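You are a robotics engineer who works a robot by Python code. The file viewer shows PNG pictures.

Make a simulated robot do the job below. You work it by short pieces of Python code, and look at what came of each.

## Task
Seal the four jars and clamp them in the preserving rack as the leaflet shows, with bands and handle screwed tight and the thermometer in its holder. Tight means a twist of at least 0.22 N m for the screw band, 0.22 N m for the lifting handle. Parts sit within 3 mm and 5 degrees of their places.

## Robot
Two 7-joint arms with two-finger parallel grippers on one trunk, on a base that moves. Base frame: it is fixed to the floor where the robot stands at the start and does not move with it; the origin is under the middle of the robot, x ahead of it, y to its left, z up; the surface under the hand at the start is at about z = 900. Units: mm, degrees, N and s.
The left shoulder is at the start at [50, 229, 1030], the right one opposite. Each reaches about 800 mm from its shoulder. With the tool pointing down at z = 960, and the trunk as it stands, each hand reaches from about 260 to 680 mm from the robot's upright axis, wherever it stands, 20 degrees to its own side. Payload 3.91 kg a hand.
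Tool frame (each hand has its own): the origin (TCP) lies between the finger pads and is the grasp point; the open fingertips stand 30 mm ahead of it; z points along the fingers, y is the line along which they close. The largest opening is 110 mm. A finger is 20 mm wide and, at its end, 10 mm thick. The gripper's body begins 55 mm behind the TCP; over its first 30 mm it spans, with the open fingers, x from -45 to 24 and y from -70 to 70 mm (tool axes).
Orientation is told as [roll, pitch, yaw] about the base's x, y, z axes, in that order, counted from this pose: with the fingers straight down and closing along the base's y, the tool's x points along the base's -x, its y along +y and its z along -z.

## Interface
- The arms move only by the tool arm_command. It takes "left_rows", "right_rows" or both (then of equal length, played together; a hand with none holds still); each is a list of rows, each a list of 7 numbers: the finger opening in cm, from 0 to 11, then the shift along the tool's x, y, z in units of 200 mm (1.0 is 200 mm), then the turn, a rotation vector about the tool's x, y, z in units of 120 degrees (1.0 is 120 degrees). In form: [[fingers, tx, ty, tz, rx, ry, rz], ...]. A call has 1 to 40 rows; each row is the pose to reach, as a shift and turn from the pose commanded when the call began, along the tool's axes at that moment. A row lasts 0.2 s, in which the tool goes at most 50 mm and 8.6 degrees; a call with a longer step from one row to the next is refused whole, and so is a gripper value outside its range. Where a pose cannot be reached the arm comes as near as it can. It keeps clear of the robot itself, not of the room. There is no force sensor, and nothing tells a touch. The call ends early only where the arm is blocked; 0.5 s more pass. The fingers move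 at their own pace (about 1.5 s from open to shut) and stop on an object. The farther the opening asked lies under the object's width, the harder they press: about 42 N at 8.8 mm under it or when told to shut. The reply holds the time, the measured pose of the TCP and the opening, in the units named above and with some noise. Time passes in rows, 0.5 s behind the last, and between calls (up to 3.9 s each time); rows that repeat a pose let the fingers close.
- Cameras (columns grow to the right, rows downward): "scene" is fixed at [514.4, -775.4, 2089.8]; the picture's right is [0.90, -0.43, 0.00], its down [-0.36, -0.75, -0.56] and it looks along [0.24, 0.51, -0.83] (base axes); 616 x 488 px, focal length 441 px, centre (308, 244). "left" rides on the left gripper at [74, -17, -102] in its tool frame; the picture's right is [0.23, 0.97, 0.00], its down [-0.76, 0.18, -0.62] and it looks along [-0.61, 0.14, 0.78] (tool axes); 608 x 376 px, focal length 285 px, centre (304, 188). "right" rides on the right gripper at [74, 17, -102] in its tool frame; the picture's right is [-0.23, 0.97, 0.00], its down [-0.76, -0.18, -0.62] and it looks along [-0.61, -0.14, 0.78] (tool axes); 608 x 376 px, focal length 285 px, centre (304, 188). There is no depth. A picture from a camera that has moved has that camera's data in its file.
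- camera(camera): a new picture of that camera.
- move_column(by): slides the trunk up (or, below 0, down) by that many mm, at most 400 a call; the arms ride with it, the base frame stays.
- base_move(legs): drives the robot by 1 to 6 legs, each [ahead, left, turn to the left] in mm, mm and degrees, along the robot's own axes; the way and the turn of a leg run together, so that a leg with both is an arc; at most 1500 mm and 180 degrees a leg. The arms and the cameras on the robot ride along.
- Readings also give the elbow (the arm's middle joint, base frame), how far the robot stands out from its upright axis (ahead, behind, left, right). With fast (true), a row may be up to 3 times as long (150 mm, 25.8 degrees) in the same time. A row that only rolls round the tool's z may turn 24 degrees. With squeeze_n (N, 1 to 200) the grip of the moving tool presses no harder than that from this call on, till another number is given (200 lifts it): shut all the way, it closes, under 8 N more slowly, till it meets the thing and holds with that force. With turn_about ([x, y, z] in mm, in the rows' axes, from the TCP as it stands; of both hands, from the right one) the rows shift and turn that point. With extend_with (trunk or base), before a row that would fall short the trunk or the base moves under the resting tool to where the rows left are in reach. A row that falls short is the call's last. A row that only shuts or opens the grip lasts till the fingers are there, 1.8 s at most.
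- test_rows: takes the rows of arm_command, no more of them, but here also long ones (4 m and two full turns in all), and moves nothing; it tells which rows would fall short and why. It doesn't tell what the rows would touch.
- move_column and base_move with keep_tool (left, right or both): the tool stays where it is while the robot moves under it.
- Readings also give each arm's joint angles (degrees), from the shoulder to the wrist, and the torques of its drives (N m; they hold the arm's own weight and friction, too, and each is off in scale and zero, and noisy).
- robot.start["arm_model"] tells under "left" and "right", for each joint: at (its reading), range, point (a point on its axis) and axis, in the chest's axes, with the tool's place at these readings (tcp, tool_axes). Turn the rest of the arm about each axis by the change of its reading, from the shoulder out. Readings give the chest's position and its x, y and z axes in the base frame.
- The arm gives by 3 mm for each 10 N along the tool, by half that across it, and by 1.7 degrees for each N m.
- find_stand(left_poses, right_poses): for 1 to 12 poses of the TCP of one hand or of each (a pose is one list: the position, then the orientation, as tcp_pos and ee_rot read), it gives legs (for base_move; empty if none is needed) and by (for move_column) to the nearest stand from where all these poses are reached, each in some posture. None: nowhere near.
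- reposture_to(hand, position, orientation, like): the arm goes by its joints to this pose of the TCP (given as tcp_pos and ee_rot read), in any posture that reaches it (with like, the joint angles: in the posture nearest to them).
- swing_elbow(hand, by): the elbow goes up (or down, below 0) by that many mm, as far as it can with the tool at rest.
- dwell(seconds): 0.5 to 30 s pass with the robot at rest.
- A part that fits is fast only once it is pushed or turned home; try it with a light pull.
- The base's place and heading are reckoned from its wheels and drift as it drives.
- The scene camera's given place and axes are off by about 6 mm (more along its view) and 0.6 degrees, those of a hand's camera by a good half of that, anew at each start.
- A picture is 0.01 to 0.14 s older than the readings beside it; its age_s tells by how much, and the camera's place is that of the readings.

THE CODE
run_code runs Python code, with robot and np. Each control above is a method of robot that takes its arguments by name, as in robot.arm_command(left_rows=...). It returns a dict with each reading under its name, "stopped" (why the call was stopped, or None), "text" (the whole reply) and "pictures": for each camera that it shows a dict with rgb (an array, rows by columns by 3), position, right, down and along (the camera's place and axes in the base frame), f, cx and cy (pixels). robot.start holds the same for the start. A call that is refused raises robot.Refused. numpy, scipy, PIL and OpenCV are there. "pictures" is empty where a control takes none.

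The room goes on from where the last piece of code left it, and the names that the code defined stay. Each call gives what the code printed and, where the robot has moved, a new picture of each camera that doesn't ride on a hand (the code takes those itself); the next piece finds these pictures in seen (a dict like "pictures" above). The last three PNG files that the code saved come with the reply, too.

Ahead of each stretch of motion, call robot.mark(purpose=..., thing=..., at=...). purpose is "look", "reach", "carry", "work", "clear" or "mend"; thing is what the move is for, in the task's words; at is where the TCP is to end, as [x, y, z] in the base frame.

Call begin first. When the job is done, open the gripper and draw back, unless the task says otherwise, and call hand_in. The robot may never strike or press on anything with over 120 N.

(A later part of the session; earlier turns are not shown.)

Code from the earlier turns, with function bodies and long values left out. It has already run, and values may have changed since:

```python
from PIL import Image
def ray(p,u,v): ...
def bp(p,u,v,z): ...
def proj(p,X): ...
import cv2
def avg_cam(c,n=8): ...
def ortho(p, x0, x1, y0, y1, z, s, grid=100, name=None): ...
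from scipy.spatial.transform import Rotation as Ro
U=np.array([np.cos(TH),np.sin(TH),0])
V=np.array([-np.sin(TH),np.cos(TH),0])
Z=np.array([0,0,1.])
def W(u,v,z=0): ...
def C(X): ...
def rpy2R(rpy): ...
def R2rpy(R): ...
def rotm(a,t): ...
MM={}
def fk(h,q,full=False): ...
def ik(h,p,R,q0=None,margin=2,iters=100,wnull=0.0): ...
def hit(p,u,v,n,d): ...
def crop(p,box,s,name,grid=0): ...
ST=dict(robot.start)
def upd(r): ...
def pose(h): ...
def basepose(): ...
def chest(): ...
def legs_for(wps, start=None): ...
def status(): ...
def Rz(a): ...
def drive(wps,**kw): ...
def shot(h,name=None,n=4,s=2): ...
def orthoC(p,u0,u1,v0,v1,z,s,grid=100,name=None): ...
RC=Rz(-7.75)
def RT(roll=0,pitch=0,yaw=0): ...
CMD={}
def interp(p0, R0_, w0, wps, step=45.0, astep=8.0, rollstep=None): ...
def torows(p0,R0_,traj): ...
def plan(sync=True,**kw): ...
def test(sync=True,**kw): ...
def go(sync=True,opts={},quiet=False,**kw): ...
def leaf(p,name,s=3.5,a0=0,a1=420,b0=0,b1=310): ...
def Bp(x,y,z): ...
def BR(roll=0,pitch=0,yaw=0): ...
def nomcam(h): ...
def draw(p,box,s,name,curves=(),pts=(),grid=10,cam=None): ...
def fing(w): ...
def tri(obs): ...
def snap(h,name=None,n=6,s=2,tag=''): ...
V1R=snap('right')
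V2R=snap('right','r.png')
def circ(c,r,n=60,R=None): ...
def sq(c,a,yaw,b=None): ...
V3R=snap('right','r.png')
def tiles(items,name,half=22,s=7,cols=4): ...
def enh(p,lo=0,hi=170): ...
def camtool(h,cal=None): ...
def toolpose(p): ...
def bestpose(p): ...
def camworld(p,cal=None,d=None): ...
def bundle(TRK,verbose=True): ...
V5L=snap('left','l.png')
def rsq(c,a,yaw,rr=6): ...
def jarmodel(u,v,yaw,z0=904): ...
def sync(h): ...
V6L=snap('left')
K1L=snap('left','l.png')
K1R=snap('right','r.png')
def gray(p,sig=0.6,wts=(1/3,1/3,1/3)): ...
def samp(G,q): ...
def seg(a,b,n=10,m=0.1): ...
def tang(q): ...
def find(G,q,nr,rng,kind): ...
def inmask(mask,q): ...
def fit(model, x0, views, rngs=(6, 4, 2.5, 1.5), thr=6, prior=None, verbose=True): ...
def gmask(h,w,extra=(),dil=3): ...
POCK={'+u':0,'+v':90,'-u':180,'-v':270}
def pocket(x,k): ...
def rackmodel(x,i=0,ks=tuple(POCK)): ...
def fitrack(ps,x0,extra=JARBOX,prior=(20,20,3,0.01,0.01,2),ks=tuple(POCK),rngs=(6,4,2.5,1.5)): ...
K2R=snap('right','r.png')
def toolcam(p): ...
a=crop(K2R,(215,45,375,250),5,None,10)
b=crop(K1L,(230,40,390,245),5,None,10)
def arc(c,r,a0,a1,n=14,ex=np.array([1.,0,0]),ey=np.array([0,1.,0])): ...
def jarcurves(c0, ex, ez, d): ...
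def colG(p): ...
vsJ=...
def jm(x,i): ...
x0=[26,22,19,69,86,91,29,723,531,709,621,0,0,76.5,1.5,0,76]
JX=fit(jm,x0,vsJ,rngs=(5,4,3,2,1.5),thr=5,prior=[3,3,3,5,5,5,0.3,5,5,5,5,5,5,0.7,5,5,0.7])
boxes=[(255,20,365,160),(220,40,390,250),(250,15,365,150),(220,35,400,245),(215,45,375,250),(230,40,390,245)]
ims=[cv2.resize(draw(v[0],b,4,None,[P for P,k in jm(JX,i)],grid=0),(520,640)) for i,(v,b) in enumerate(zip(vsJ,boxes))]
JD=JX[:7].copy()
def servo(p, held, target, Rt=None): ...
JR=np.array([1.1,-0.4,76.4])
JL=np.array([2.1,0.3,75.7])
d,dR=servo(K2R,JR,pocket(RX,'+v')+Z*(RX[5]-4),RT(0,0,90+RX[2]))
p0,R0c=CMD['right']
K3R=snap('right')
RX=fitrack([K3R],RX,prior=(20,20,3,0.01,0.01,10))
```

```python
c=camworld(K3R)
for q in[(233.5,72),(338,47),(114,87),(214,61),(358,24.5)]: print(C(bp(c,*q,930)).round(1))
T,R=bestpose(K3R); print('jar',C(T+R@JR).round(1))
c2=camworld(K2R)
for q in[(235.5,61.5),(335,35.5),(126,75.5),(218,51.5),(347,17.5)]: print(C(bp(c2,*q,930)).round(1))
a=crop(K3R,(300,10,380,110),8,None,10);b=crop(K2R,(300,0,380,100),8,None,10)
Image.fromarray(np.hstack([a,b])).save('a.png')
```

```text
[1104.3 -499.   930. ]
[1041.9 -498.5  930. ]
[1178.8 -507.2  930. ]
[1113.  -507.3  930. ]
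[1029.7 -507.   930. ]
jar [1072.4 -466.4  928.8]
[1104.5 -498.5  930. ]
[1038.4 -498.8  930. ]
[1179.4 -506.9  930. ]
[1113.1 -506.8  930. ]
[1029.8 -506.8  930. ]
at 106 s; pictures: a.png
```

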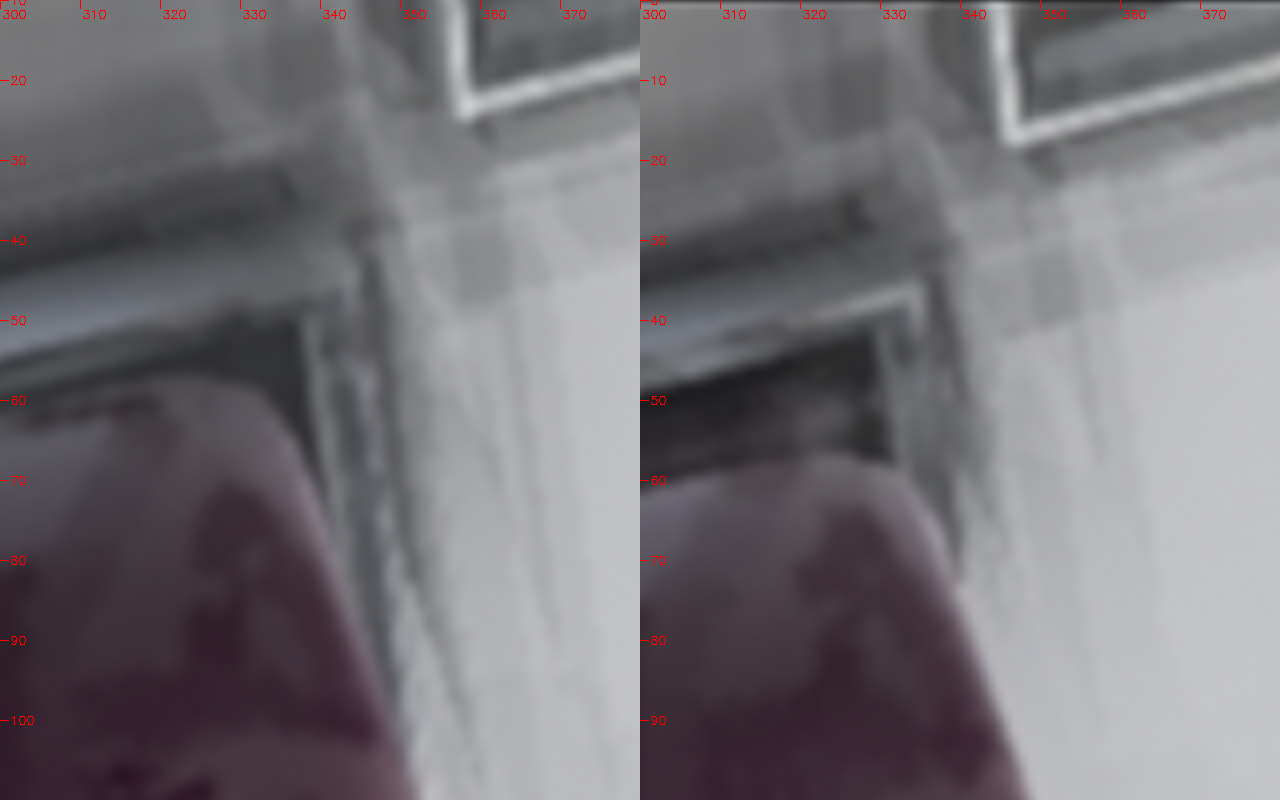

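```python
p0,R0c=CMD['right']
go(sync=False,right=[dict(p=p0-U*1.1+V*0.3-Z*4,n=1),dict(p=p0-U*1.1+V*0.3-Z*24.5,n=3),dict(n=1)])
K4R=snap('right')
RX2=fitrack([K4R],RX,prior=(20,20,3,0.01,0.01,10))
def fitjar_tool(p,x0):
    return fit(lambda x,i:jarcurves(np.array(x),np.array([1.,0,0]),-Z,JD),x0,[(toolcam(p),colG(p),None)],rngs=(4,3,2,1.5),thr=5)
JR2=fitjar_tool(K4R,JR); T,R=bestpose(K4R); print('jar',C(T+R@JR2).round(1),'pocket',C(pocket(RX2,'+v')).round(1),'depth',RX2[5]-(T+R@JR2)[2],ST['right_joint torques'])
draw(camworld(K4R),(100,0,500,260),3,'a.png',[P for P,k in rackmodel(RX2)]);
```

```text
right n 5 t 107.2 at [1070.  -463.8  983.8] err [-1.   1.1  3.7] [0.24 0.03 0.13] w 57.7 q [98.4, -2.8, -112.5, 45.7, -67.8, 80.0, -135.3] cz 1180.5
fit [1070.47 -539.45    0.09   74.2    32.7   930.63] n 35 of 192 med 0.09 inl 1.0
fit [ 1.02 -0.41 76.66] n 71 of 82 med 0.2 inl 0.94
jar [1070.6 -465.2  907.1] pocket [1070.4 -465.3    0. ] depth 23.576965872525307 [14.62, 0.27, 2.97, -1.59, 0.13, 0.01, 0.0]
at 107 s; pictures: scene, a.png
```

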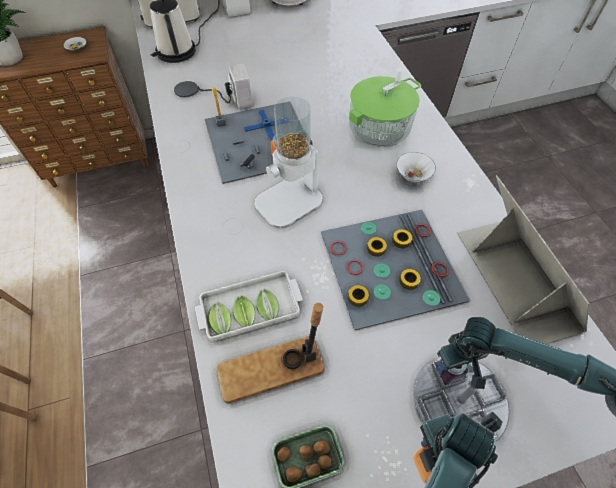

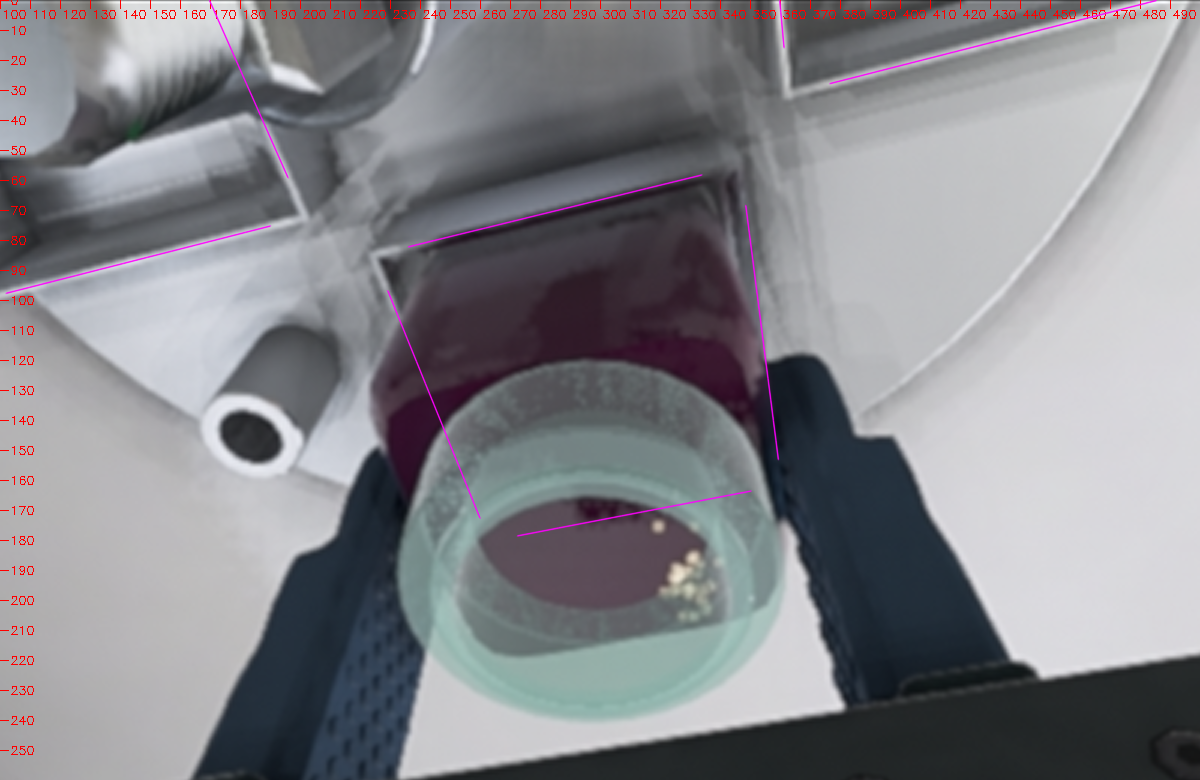

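```python
X,e=tri([(camworld(K4R),183.5,145),(camworld(K3R),196.5,127.5),(camworld(K2R),201.5,113),(camworld(K1R),446,184.7)]);print('holder',C(X).round(1),e,'rel',(C(X)[:2]-RX2[:2]).round(1))
RX=RX2.copy()
p0,R0c=CMD['right']
robot.mark(purpose='clear',thing='purple jar',at=Bp(380,-260,1190).tolist())
go(sync=False,right=[dict(p=p0+Z*2,w=76,n=2),dict(n=1),dict(p=p0+Z*110,n=3)])
K5R=snap('right')
sync('left'); T=pocket(RX,'+u')
robot.mark(purpose='carry',thing='orange jar',at=(T+Z*983).tolist())
go(sync=False,right=[dict(p=p0+Z*170+U*90-V*60,n=3),dict(p=Bp(340,-380,1190),R=BR(),n=7)],
  left=[dict(p=W(900,-640,1185),n=2),dict(p=T+Z*1160-U*30-V*20,R=RT(0,0,180+RX[2]),n=7),dict(p=T+Z*1120,n=2),dict(p=T+Z*1022-U*(-2.1),n=3)])
K2L=snap('left')
RX=fitrack([K2L],RX,prior=(20,20,3,0.01,0.01,10))
JL=fitjar_tool(K2L,JL)
draw(camworld(K2L),(0,0,608,300),2.5,'a.png',[P for P,k in rackmodel(RX)]);
Image.fromarray(K5R['rgb']).resize((1216,752),Image.BICUBIC).save('r.png')
```

```text
holder [1137.3 -473.9  939.1] [[-1.2, -0.6], [0.5, 0.6], [0.6, -0.4], [-0.1, 0.1]] rel [66.8 65.5]
right n 6 t 109.5 at [1070.6 -464.8 1090. ] err [-0.5  0.1 -0.1] [0.24 0.13 0.13] w 75.7 q [107.1, -4.4, -107.5, 40.1, -64.9, 91.4, -137.9] cz 1179.5
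right n 14 t 112.8 at [1451.6 -709.5 1189.7] err [ 0.3 -2.  -0.3] [0.1 0.  0.2] w 75.7 q [140.4, 77.2, -107.2, 110.8, -67.3, 115.7, -142.9] cz 1178.1
left n 14 t 112.8 at [1147.3 -538.2 1024.2] err [0.5 1.1 2.2] [-0.    0.1   0.16] w 57.7 q [112.3, -9.8, -121.7, 59.0, -51.5, 74.2, -33.0] cz 1178.1
fit [1070.11 -540.78   -0.05   74.2    32.7   930.05] n 10 of 192 med 0.06 inl 1.0
fit [ 2.16  0.28 75.64] n 79 of 82 med 0.17 inl 0.96
at 113 s; pictures: scene, a.png, r.png
```

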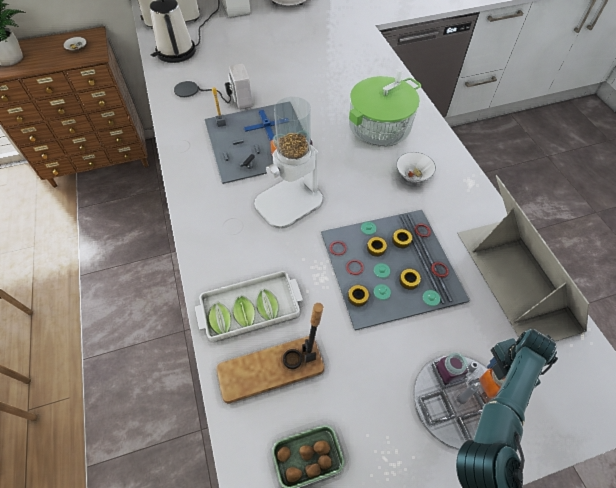

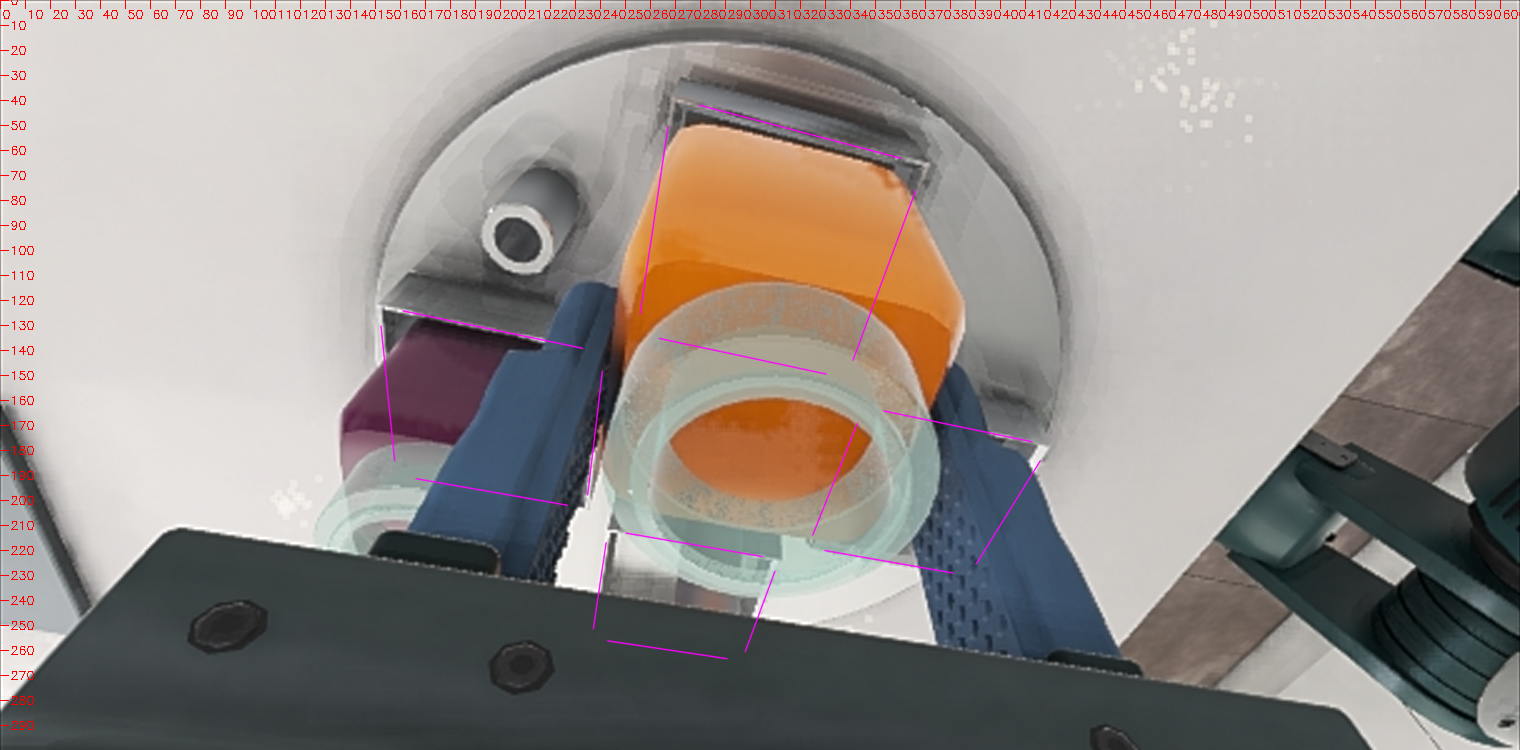

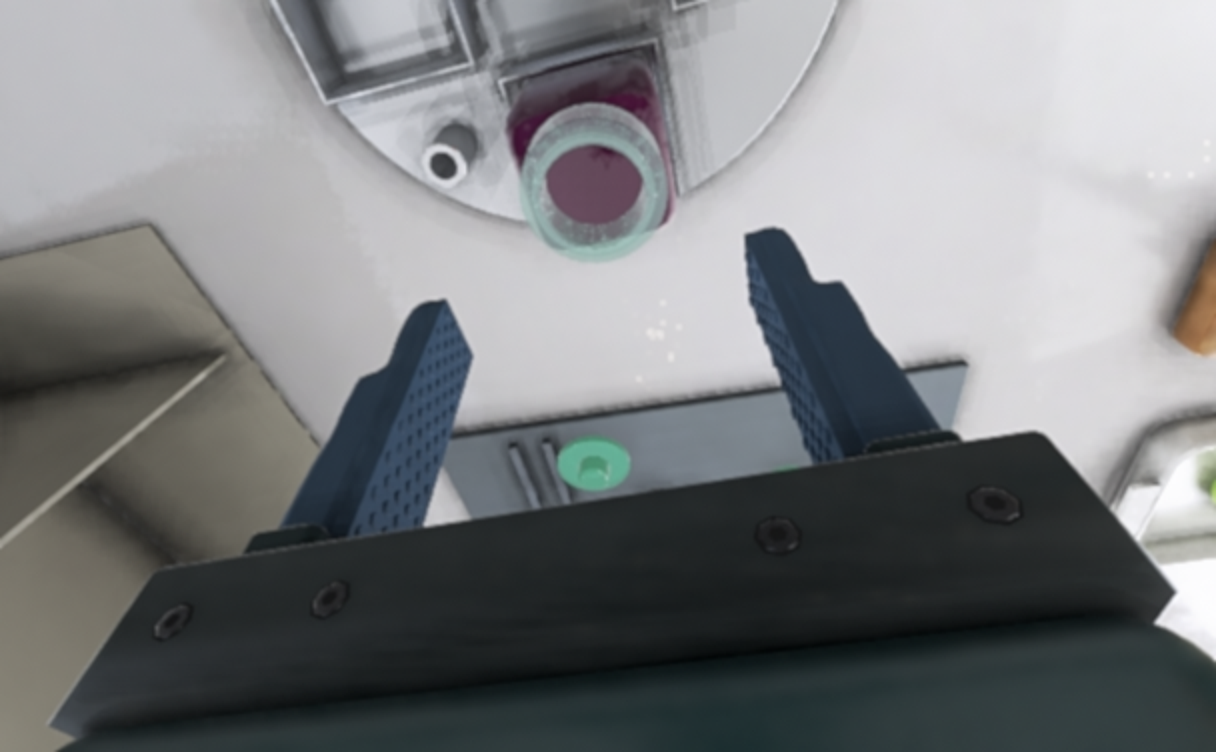

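```python
RD=np.array([122.,907,66.2,939.5,9,5.5])
def rackfull(x,i=0,ks=tuple(POCK),rd=None):
    rd=RD if rd is None else rd
    dz=x[5]-930.5
    H=W(x[0],x[1],rd[3]+dz)+RC@Rz(x[2])@np.array([rd[2],rd[2],0])
    return rackmodel(x,i,ks)+[(circ(W(x[0],x[1],rd[1]+dz),rd[0],120),'ridge'),(circ(H,rd[4],24),'edge'),(circ(H,rd[5],20),'edge')]
def jarbox(j): return [np.array([x,y,z])+[j[0],j[1],0] for x in(-29,29) for y in(-29,29) for z in(j[2]-70,j[2])]+[[j[0]+26.5*np.cos(t),26.5*np.sin(t),z] for t in np.linspace(0,6.28,12) for z in(j[2]-88,j[2]-70)]
ps=[K2R,K3R,K4R,K5R,K1R]
vs=[(camworld(p),gray(p),gmask('right',p['w'],[jarbox(JR)] if p is not K5R else [],1)) for p in ps]
def mm(x,i): return rackfull([x[6+3*i],x[7+3*i],x[-1],74.2,32.7,x[8+3*i]],rd=x[:6])
x0=list(RD)+[1071.5,-539.9,930.8,1071.2,-540.3,930.2,1070.5,-539.5,930.6,1070.5,-539.5,930.6,1070.6,-539.4,930]+[0.1]
xx=fit(mm,x0,vs,rngs=(5,3,2,1.5),prior=[5,3,3,5,2,2]+[2,2,2]*5+[1])
RD=xx[:6].copy()
def fitrack(ps,x0,extra=None,prior=(20,20,3,0.01,0.01,5),ks=tuple(POCK),rngs=(5,4,2.5,1.5)):
    vs=[]
    for p in ps:
        c=camworld(p); vs.append((c,gray(c),gmask(p['h'],p['w'],[extra] if extra is not None else [],1)))
    return fit(lambda x,i:rackfull(x,i,ks),x0,vs,prior=prior,rngs=rngs)
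RX=fitrack([K2L],RX,jarbox(JL))
draw(camworld(K2L),(120,0,450,260),4,'a.png',[P for P,k in rackfull(RX)]);
d,dR=servo(K2L,JL,pocket(RX,'+u')+Z*(RX[5]-4),RT(0,0,180+RX[2])); print(C(d),np.degrees(Ro.from_matrix(dR).as_rotvec()))
```

```text
fit [ 119.07  907.67   65.96  939.95    5.71    5.7  1071.33 -539.88  931.07 1071.   -540.38  930.51 1070.14 -539.55  931.13 1071.16 -540.01  930.73
 1070.39 -539.1   929.35    0.04] n 729 of 1795 med 0.15 inl 0.97
fit [1070.93 -540.96    0.12   74.2    32.7   930.19] n 128 of 359 med 0.33 inl 0.88
[ -4.10557155  -1.97462738 -21.90624988] [-0.01093686 -0.01975502 -0.12852758]
at 113 s; pictures: a.png
```

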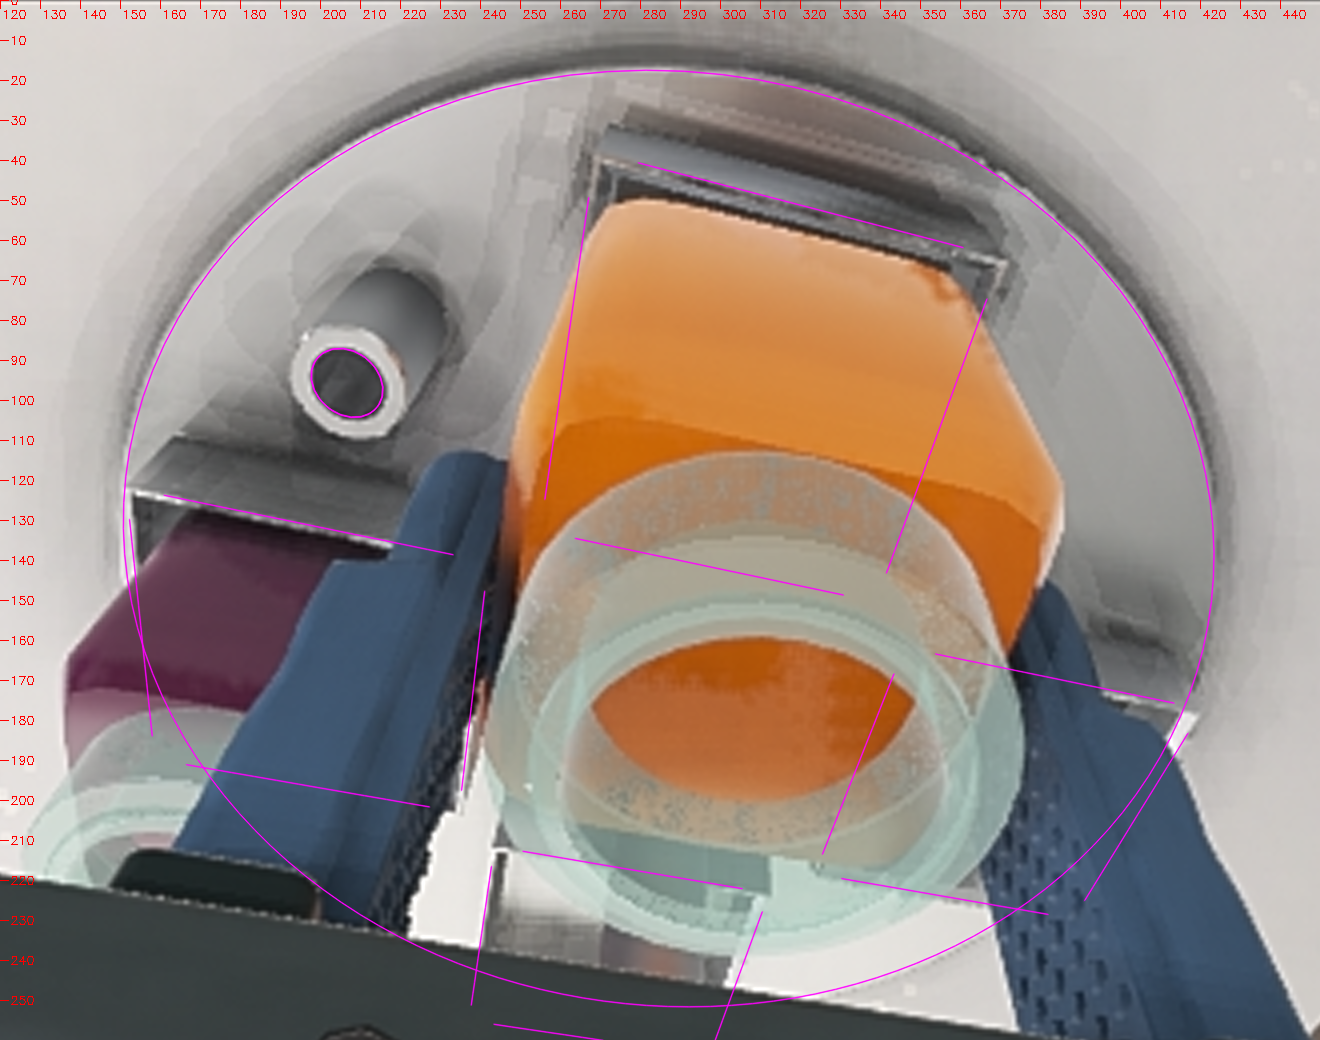

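```python
RD[4]=9.0
p0,R0c=CMD['left']; d=d-U*0.4
go(sync=False,left=[dict(p=p0+d+Z*11,R=dR@R0c,n=2),dict(n=1),dict(p=p0+d,n=2),dict(p=p0+d-Z*21.5,n=3),dict(n=1)])
K3L=snap('left')
RX2=fitrack([K3L],RX,jarbox(JL)); JL2=fitjar_tool(K3L,JL); T,R=bestpose(K3L); print('jar',C(T+R@JL2).round(1),'pocket',C(pocket(RX2,'+u')).round(1),'depth',RX2[5]-(T+R@JL2)[2])
draw(camworld(K3L),(120,0,450,260),3,'a.png',[P for P,k in rackfull(RX2)]);
```

```text
left n 9 t 114.7 at [1143.8 -541.4  982. ] err [ 1.5 -0.1  3.4] [0.21 0.02 0.29] w 57.7 q [108.9, -9.2, -123.8, 61.7, -54.1, 69.5, -31.3] cz 1178.3
fit [1071.56 -540.38   -0.02   74.2    32.7   930.74] n 107 of 359 med 0.3 inl 0.89
fit [ 2.13  0.3  75.65] n 71 of 82 med 0.18 inl 0.93
jar [1144.8 -541.2  906.6] pocket [1145.8 -540.4    0. ] depth 24.14612764516039
at 115 s; pictures: scene, a.png
```

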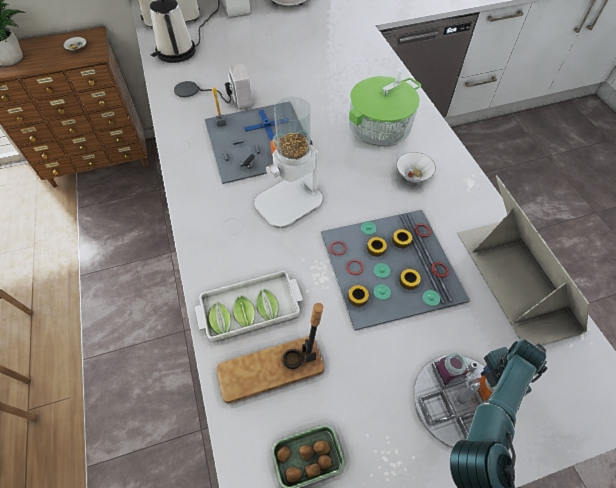

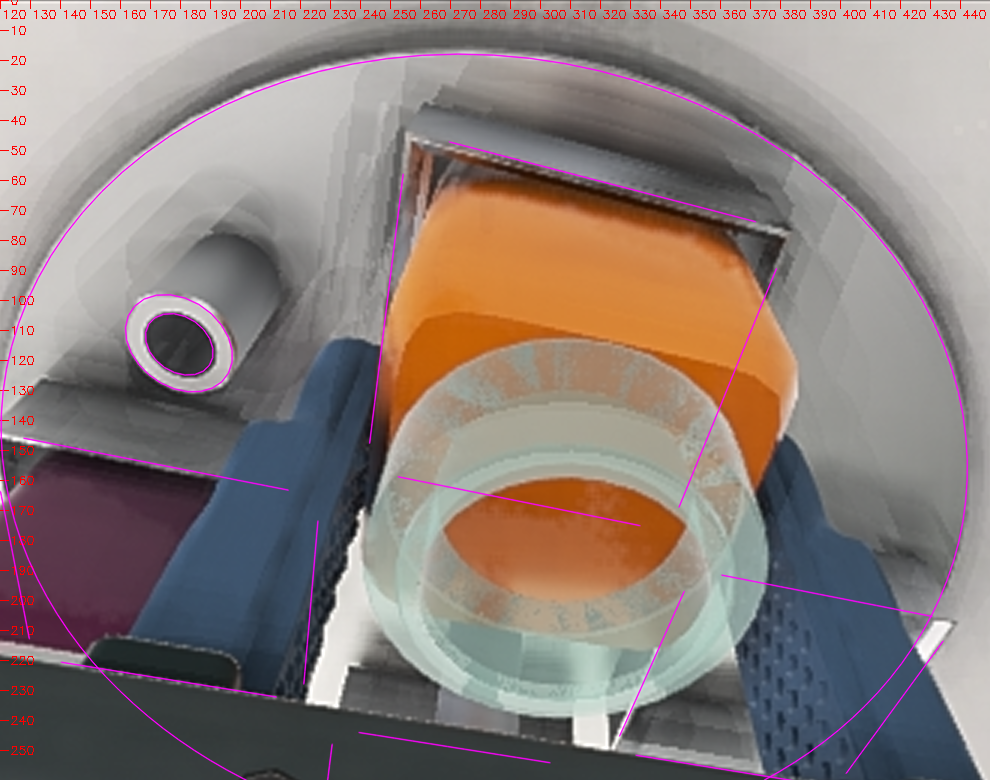

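```python
RX=RX2.copy()
p0,R0c=CMD['left']
robot.mark(purpose='clear',thing='orange jar',at=Bp(360,200,1190).tolist())
go(sync=False,left=[dict(p=p0+Z*2,w=72,n=2),dict(n=1),dict(p=p0+Z*110,n=3)])
K4L=snap('left','l.png')
go(sync=False,left=[dict(p=p0+Z*170-U*40-V*50,R=RT(0,0,165),w=84,n=2),dict(p=Bp(360,200,1190),R=BR(),n=9)])
c=camworld(V2R)
print('C',C(bp(c,217,240,997)).round(),[C(bp(c,*q,907)).round() for q in[(228,169),(247,170)]],[C(bp(camworld(V1R),*q,907)).round() for q in[(354,230),(378,222)]])
robot.mark(purpose='reach',thing='purple jar',at=W(965,450,985).tolist())
drive([(430,-1120,85),(70,-800,80),(95,440,78)])
V1L=snap('left');V1R=snap('right','r.png')
```

```text
left n 6 t 116.5 at [1140.2 -540.8 1091.5] err [-2.   0.5  2.9] [ 0.21  0.02 -0.21] w 71.6 q [117.6, -8.0, -116.9, 57.6, -50.4, 81.8, -34.3] cz 1178.1
left n 12 t 119.5 at [ 871.6 -688.9 1191.4] err [ 0.2 -1.8  1.4] [-0.1 -0.1  0.1] w 83.7 q [131.2, 50.3, -99.4, 113.2, -56.9, 100.3, -116.2] cz 1179.5
C [872. 469. 997.] [array([849., 460., 907.]), array([845., 483., 907.])] [array([860., 434., 907.]), array([848., 484., 907.])]
legs [[-101.0, 637.5, -4.95], [270.4, 398.8, -5.0], [1222.0, 212.1, -2.0]]
t 135.1 base uvh [106.5 451.9] 78.05 chest z 1179.0 out [403.0, 295.0, 518.0, 591.0]
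  left [ -13.1  842.8 1192.5] [-0.1  0.1 77.8] w 83.7 q [131.2, 50.3, -99.4, 113.2, -56.9, 100.3, -116.1]
  right [ 547.6  698.5 1189.9] [-0.  -0.1 77.9] w 75.7 q [140.4, 77.3, -107.2, 110.9, -67.4, 115.6, -142.9]
at 135 s; pictures: scene, l.png, r.png
```

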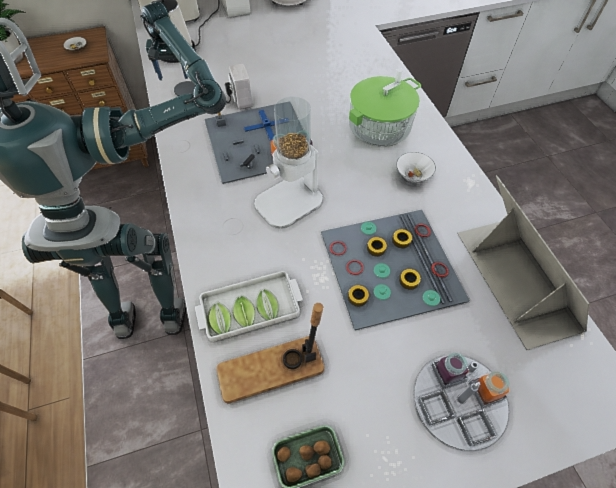

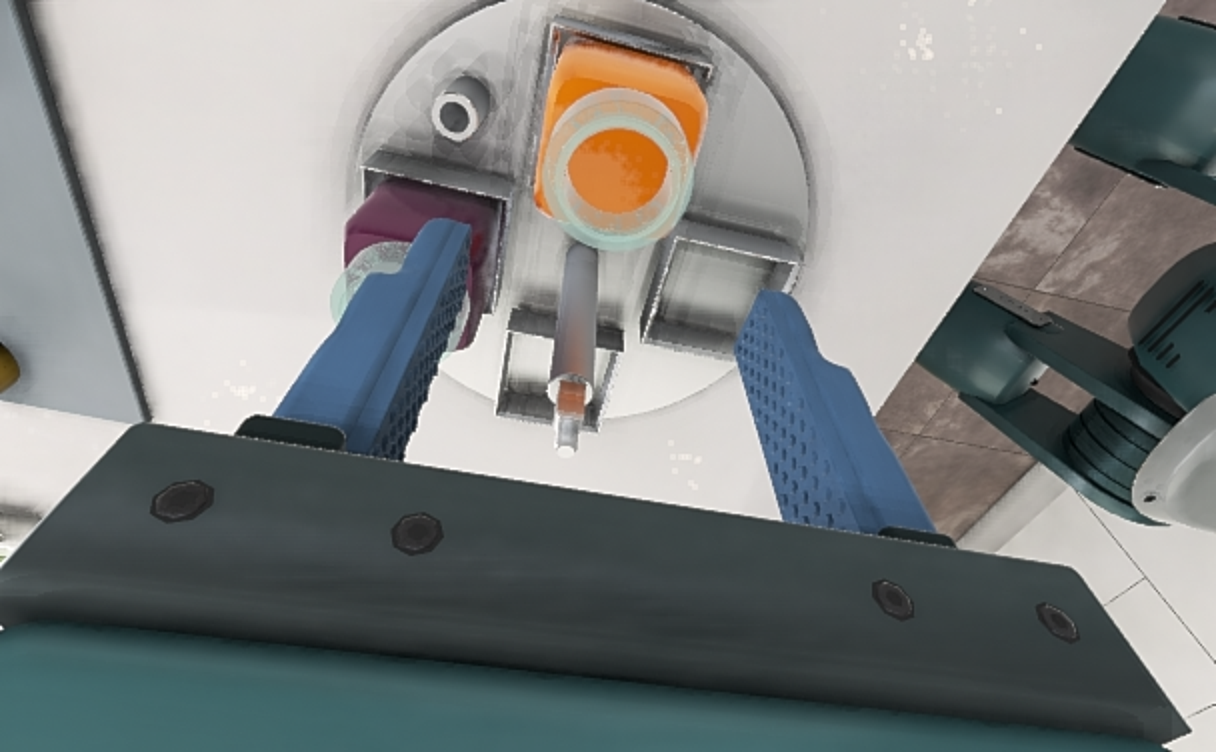

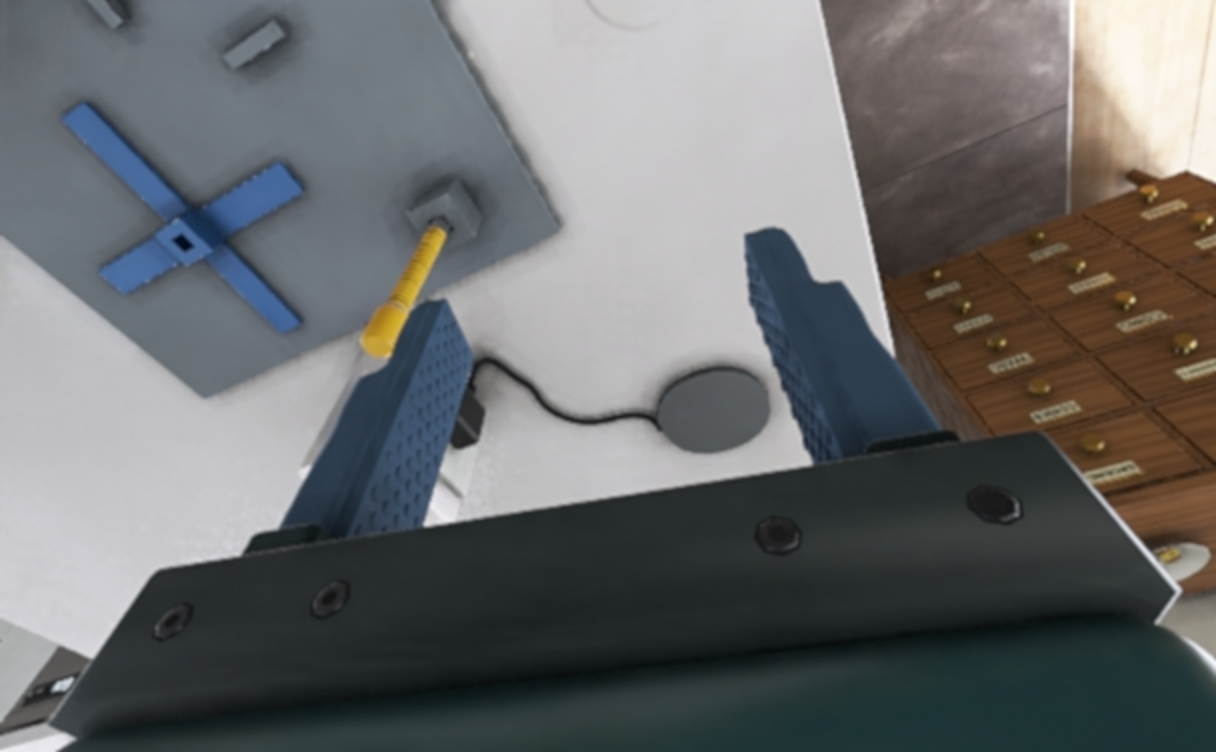

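```python
c=camworld(V1R)
m1=C(bp(c,280,114.5,907)); m2=C(bp(c,103,198.5,907)); print(m1,m2,C(bp(c,91,121.5,930)),'edge',C(bp(c,410,0,901)),C(bp(c,447,175,901)))
OFF=m1[:2]-[639.4,759.3]; print(OFF)
sync('right')
test(sync=False,right=[dict(p=W(700,560,1170),R=RT(0,-5,40)),dict(p=W(880,470,1120),R=RT(0,-12,5))])
```

```text
[615.34508739 771.23227362 907.        ] [971.09385351 775.6528156  907.        ] [844.65881872 661.53631523 930.        ] edge [416.67410707 714.79746136 901.        ] [413.59306983 990.97311671 901.        ]
[-24.05491261  11.93227362]
10 rows: right hand would fall short: row 1, 2, 3, 4, 5, 6, 7, 8, 9, 10 (row 1: joint 1, 6 at its end (1 is at the shoulder); short by 6.0 mm and 1.0 degrees; another posture of the arm reaches the last pose; with extend_with the robot looks for a place from which the rows are in reach)
at 135 s; pictures: scene
```

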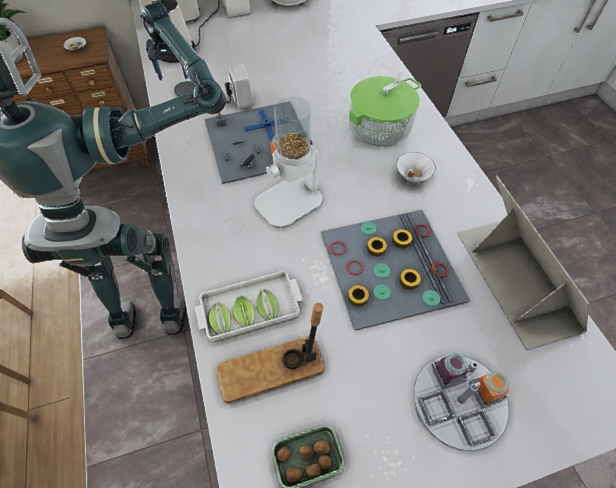

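```python
def tochest(p,R,base=None,cz=None):
    if base is None: cp,cR=chest()
    else: cp=W(base[0],base[1],cz); cR=RC@Rz(base[2])
    return cR.T@(np.asarray(p)-cp),cR.T@R
def margin(h,q): return np.minimum(q-MM[h]['lo'],MM[h]['hi']-q)
rng_=np.random.default_rng(0)
def iksols(h,p,R,base=None,cz=None,n=40):
    pc,Rc=tochest(p,R,base,cz); out=[]
    for i in range(n):
        q0=MM[h]['lo']+(MM[h]['hi']-MM[h]['lo'])*rng_.uniform(0.1,0.9,7)
        q,e=ik(h,pc,Rc,q0,iters=60)
        if e<0.3: out.append(q)
    return sorted(out,key=lambda q:-margin(h,q).min())
def showsols(h,p,R,base=None,cz=None,n=40,k=10):
    S=iksols(h,p,R,base,cz,n)
    cp,cR=chest() if base is None else (W(base[0],base[1],cz),RC@Rz(base[2]))
    for q in S[:k]: print(q.round(),'m',margin(h,q).min().round(),'elbow',C(cp+cR@fk(h,q,True)[2][3]).round())
    return S
showsols('right',W(930,462,1110),RT(0,-12,0),k=14); print()
showsols('right',W(941,462,985),RT(0,-12,0),k=14);
```

```text
[ 63. 105. -50.  54.  82. -94.  28.] m 21.0 elbow [ 627.  338. 1220.]
[106.  49.  72.  54.  91.  90. 153.] m 19.0 elbow [ 619.  578. 1236.]
[ 97.  51.  66.  54. -77. -97. -26.] m 18.0 elbow [ 626.  574. 1208.]
[116.  47.  78.  54.  77.  83. 154.] m 18.0 elbow [ 613.  574. 1269.]
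[  20.  118.  -51.   54.  -57.   74. -156.] m 16.0 elbow [ 608.  360. 1309.]
[126.  46.  85.  54.  62.  77. 157.] m 15.0 elbow [ 607.  561. 1298.]
[ 147.   47.  100.   54. -152.  -65.  -12.] m 12.0 elbow [ 598.  510. 1345.]
[ -0. 126. -60.  54. 153. -65.  13.] m 11.0 elbow [ 599.  408. 1346.]
[ 107.   99.  -72.   54.   61. -104.   25.] m 11.0 elbow [ 636.  356. 1176.]
[  83.   55.   58.   54.  -57. -106.  -22.] m 9.0 elbow [ 634.  555. 1169.]
[ -57.   81.   97.   54.   55. -107.   23.] m 8.0 elbow [ 638.  363. 1165.]
[ 126.   99.  -85.   54.   54. -107.   23.] m 8.0 elbow [ 638.  364. 1164.]
[ -24.   81.   74.   54.   43. -111.   19.] m 4.0 elbow [ 642.  380. 1148.]
[  -2.  126.  -61.   54.  -24.   65. -168.] m 4.0 elbow [ 598.  414. 1349.]

[ 98.  50.  96.  55. -95. -73. -27.] m 42.0 elbow [ 625.  577. 1201.]
[ 20. 109. -62.  55. 126. -59.  24.] m 38.0 elbow [ 629.  371. 1261.]
[ 86. 104. -90.  55.  87. -77.  29.] m 38.0 elbow [ 629.  336. 1182.]
[ 91. 104. -92.  55.  85. -78.  29.] m 37.0 elbow [ 629.  335. 1178.]
[102. 104. -98.  55.  80. -81.  29.] m 34.0 elbow [ 629.  336. 1165.]
[ 81.  50.  87.  55. -74. -84. -26.] m 31.0 elbow [ 624.  577. 1150.]
[ 119.  105. -106.   55.   71.  -85.   28.] m 30.0 elbow [ 628.  339. 1144.]
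[ 100.  104.  -97.   55. -100.   81. -151.] m 21.0 elbow [ 629.  336. 1167.]
[  43.  106.  -70.   55.  -71.   66. -152.] m 20.0 elbow [ 629.  350. 1232.]
[ 93.  50.  93.  55.  91.  76. 152.] m 20.0 elbow [ 625.  579. 1187.]
[ 86.  50.  90.  55.  99.  80. 153.] m 19.0 elbow [ 625.  579. 1167.]
[ 86.  50.  90.  55. 100.  81. 153.] m 19.0 elbow [ 625.  579. 1165.]
[ 84.  50.  89.  55. 102.  82. 153.] m 19.0 elbow [ 624.  578. 1159.]
[  30.  107.  -65.   55.  -63.   62. -154.] m 18.0 elbow [ 629.  359. 1247.]
at 135 s; pictures: none, as the robot has not moved
```

```python
def jpath(h,q1,q0=None,n=8):
    q0=np.array(ST[h+'_joint angles']) if q0 is None else np.array(q0); cp,cR=chest()
    for t in np.linspace(0,1,n+1):
        q=q0+(q1-q0)*t; p,R,P,A=fk(h,q,True)
        print(C(cp+cR@p).round(),R2rpy(RC.T@cR@R).round(),'elbow',C(cp+cR@P[3]).round())
pc,Rc=tochest(W(900,470,1120),RT(0,-12,10))
for q0 in([90,104,-90,54,-85,95,-152],[40,110,-60,60,-65,85,-152]):
    q,e=ik('right',pc,Rc,q0); print(q.round(),e); jpath('right',q)
for wps in ([dict(p=W(640,730,1150),R=RT(0,-15,60)),dict(p=W(800,650,1130),R=RT(0,-15,30)),dict(p=W(900,470,1120),R=RT(0,-12,10))],
 [dict(p=W(560,720,1130),R=RT(0,-20,78)),dict(p=W(700,800,1130),R=RT(0,-20,50)),dict(p=W(860,620,1120),R=RT(0,-15,30)),dict(p=W(900,470,1120),R=RT(0,-12,10))]):
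    test(sync=False,right=wps)
```

```text
[  89.  106.  -63.   65. -106.  103. -157.] 0.0008968787275591848
[ 549.  698. 1189.] [ 0. -0. 78.] elbow [ 645.  448. 1242.]
[ 588.  709. 1183.] [ 4. -3. 71.] elbow [ 648.  439. 1223.]
[ 633.  710. 1173.] [ 7. -5. 63.] elbow [ 649.  427. 1207.]
[ 683.  701. 1160.] [ 9. -6. 54.] elbow [ 649.  413. 1194.]
[ 734.  678. 1146.] [ 9. -7. 45.] elbow [ 646.  396. 1185.]
[ 784.  643. 1133.] [ 8. -8. 36.] elbow [ 643.  378. 1180.]
[ 830.  595. 1122.] [ 7. -8. 27.] elbow [ 637.  359. 1178.]
[ 869.  537. 1117.] [  4. -10.  18.] elbow [ 630.  340. 1182.]
[ 900.  470. 1120.] [  0. -12.  10.] elbow [ 623.  322. 1189.]
[  41.  118.  -52.   65.  -72.   81. -157.] 0.003141028773274612
[ 549.  698. 1189.] [ 0. -0. 78.] elbow [ 645.  448. 1242.]
[ 578.  709. 1156.] [ 9.  2. 71.] elbow [ 649.  437. 1213.]
[ 615.  708. 1121.] [16.  4. 63.] elbow [ 649.  417. 1192.]
[ 659.  692. 1088.] [19.  6. 53.] elbow [ 646.  392. 1181.]
[ 709.  661. 1061.] [19.  7. 43.] elbow [ 639.  365. 1182.]
[ 761.  617. 1045.] [17.  6. 32.] elbow [ 630.  340. 1195.]
[ 812.  565. 1048.] [12.  3. 22.] elbow [ 620.  322. 1219.]
[ 859.  513. 1073.] [ 6. -4. 15.] elbow [ 609.  314. 1251.]
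[ 900.  470. 1120.] [  0. -12.  10.] elbow [ 599.  317. 1288.]
12 rows: every row is in reach
17 rows: every row is in reach
at 135 s; pictures: scene
```

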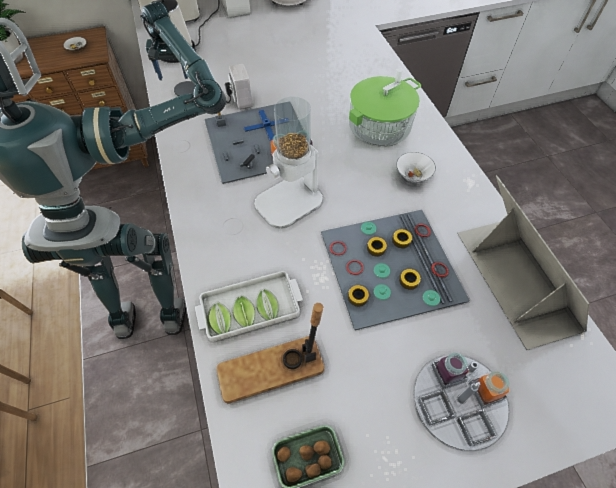

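```python
robot.mark(purpose='reach',thing='purple jar',at=W(941,462,985).tolist())
go(sync=False,right=[dict(p=W(640,730,1160),R=RT(0,-15,60),w=84),dict(p=W(800,650,1135),R=RT(0,-15,30)),dict(p=W(900,470,1110),R=RT(0,-12,10))])
V2R=snap('right','r.png'); print(C(ST['right_elbow']))
orthoC(camworld(V2R),780,1020,380,580,997,5,10,'b.png');
```

```text
right n 13 t 138.3 at [ 900.3  469.3 1110.2] err [ 0.3 -0.7  0.2] [-0.11  0.08  0.23] w 84.4 q [118.3, 104.6, -81.1, 65.9, -118.5, 108.1, -159.9] cz 1181.2
[ 626.65013861  338.69805695 1156.5       ]
at 138 s; pictures: scene, r.png, b.png
```

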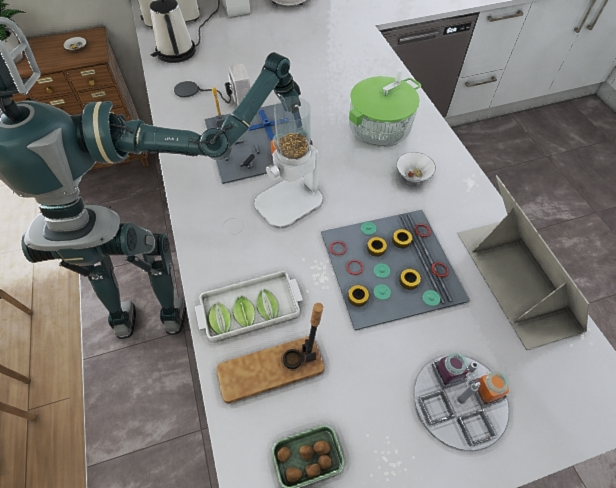

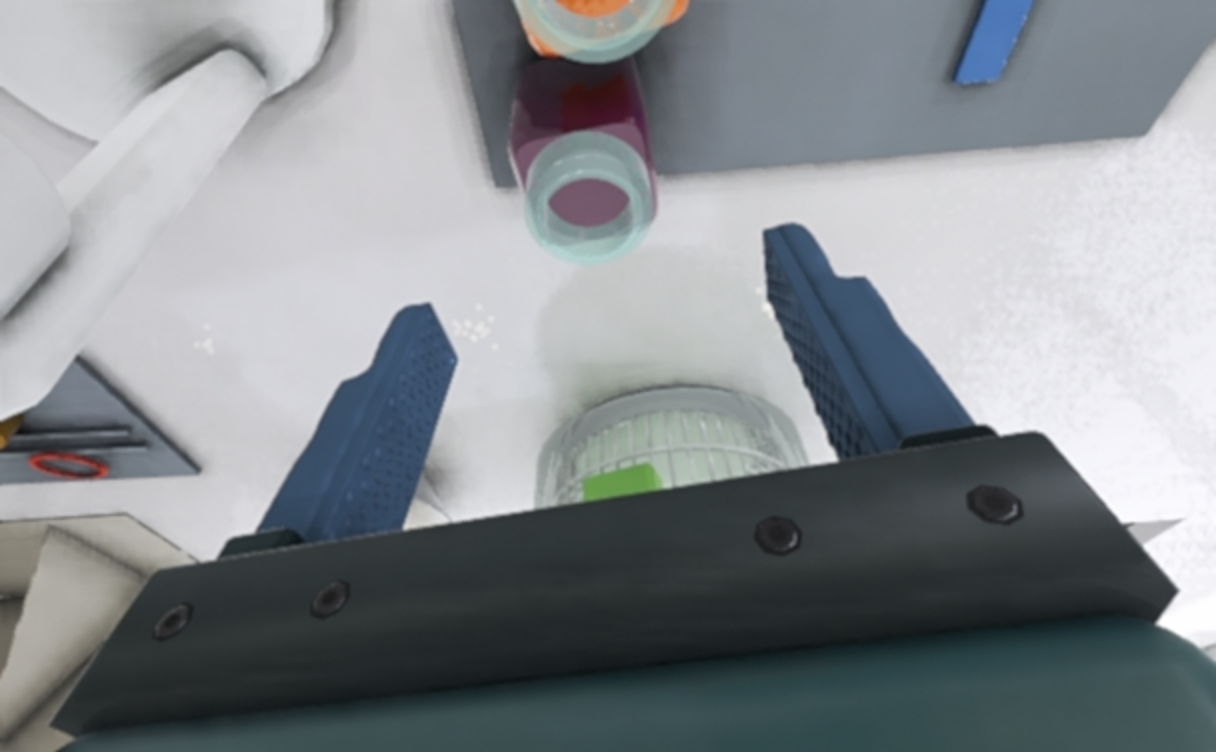

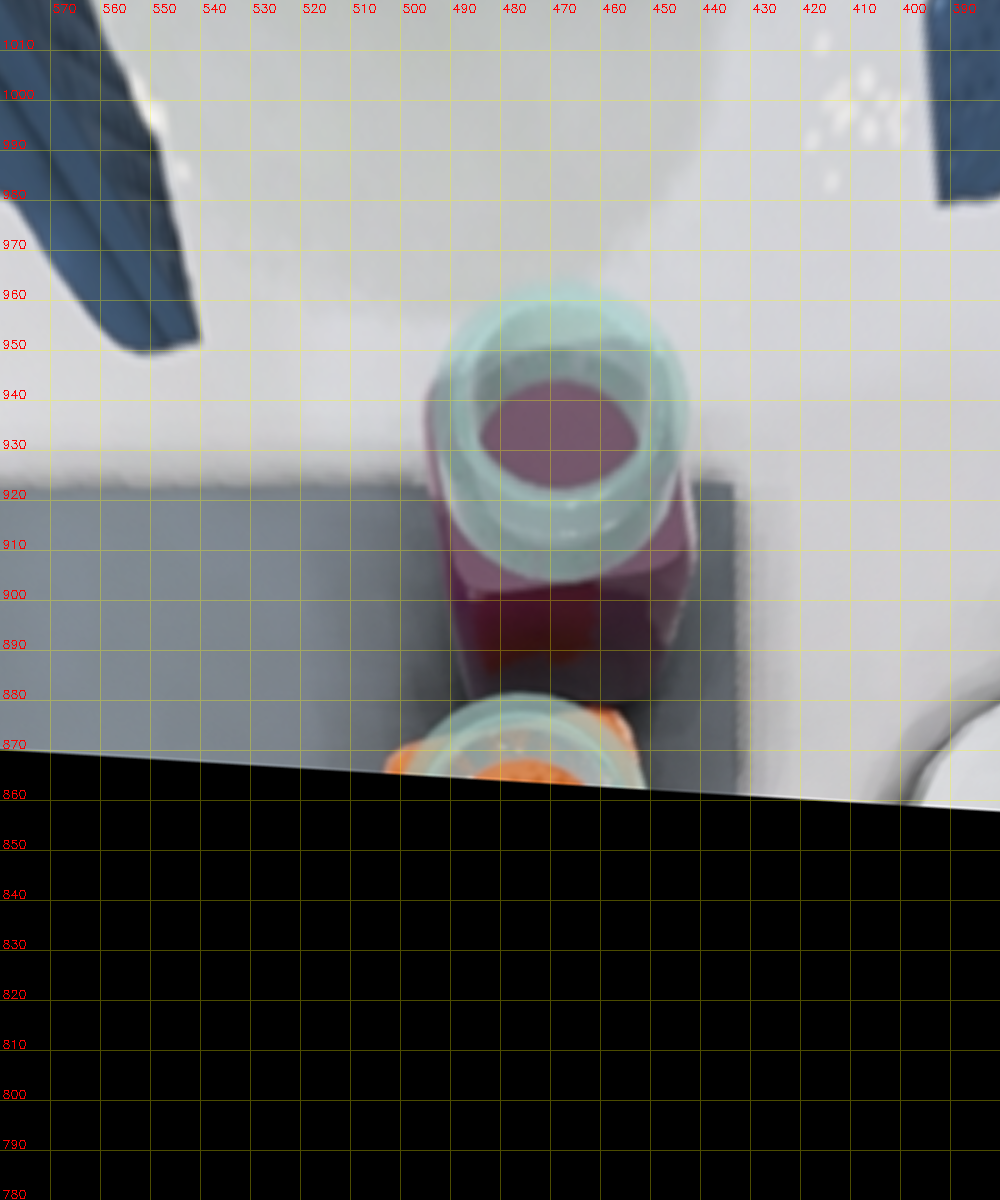

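```python
def jarcurves2(c0,ex,ez,yaw_ex=None):
    r1,r2,r3,h1,h2,h3,a=JD; ey=np.cross(ez,ex)
    A=lambda r,h,a0,a1,n=14:(arc(c0+ez*h,r,a0,a1,n,ex,ey),'edge')
    return [A(r1,h1,-60,60,20),A(r3,h1,135,225),A(r3,h3,-50,50),A(r1,h2,90,140,10),A(r1,h2,-140,-90,10)]
def fitjar(p,x0,z0=907,mask=True,rngs=(5,3,2,1.5),zs=0.5):
    c=camworld(p)
    def m(x,i):
        c0=W(x[0],x[1],x[2]); ex=c['position']-c0; ex[2]=0; ex/=np.linalg.norm(ex); return jarcurves2(c0,ex,Z)
    return fit(m,[x0[0],x0[1],z0],[(c,colG(p),gmask(p['h'],p['w'],[],2) if mask else None)],rngs=rngs,thr=5,prior=[10,10,zs])
DX=fitjar(V2R,[940,467])
c=camworld(V2R)
def jar_top(u,v,yaw,z0=907): return [rsq(W(u,v,z0+70),27,yaw,5),rsq(W(u,v,z0+67),29.2,yaw,7),rsq(W(u,v,z0+2),29.2,yaw,7),circ(W(u,v,z0+70.3),26.4),circ(W(u,v,z0+87.2),26.4),circ(W(u,v,z0+90),18.1)]
draw(c,(240,0,360,140),8,'a.png',jar_top(DX[0],DX[1],8))
Rg=RT(0,-10,8); Pg=W(DX[0],DX[1],983)-RC@Rz(8)@[3,0,0]
test(sync=False,right=[dict(p=Pg+Z*60-U*5,R=Rg,w=76),dict(p=Pg,n=3),dict(n=1)])
```

```text
fit [940.36 468.04 906.74] n 59 of 68 med 0.15 inl 0.97
6 rows: every row is in reach
at 138 s; pictures: scene, a.png
```

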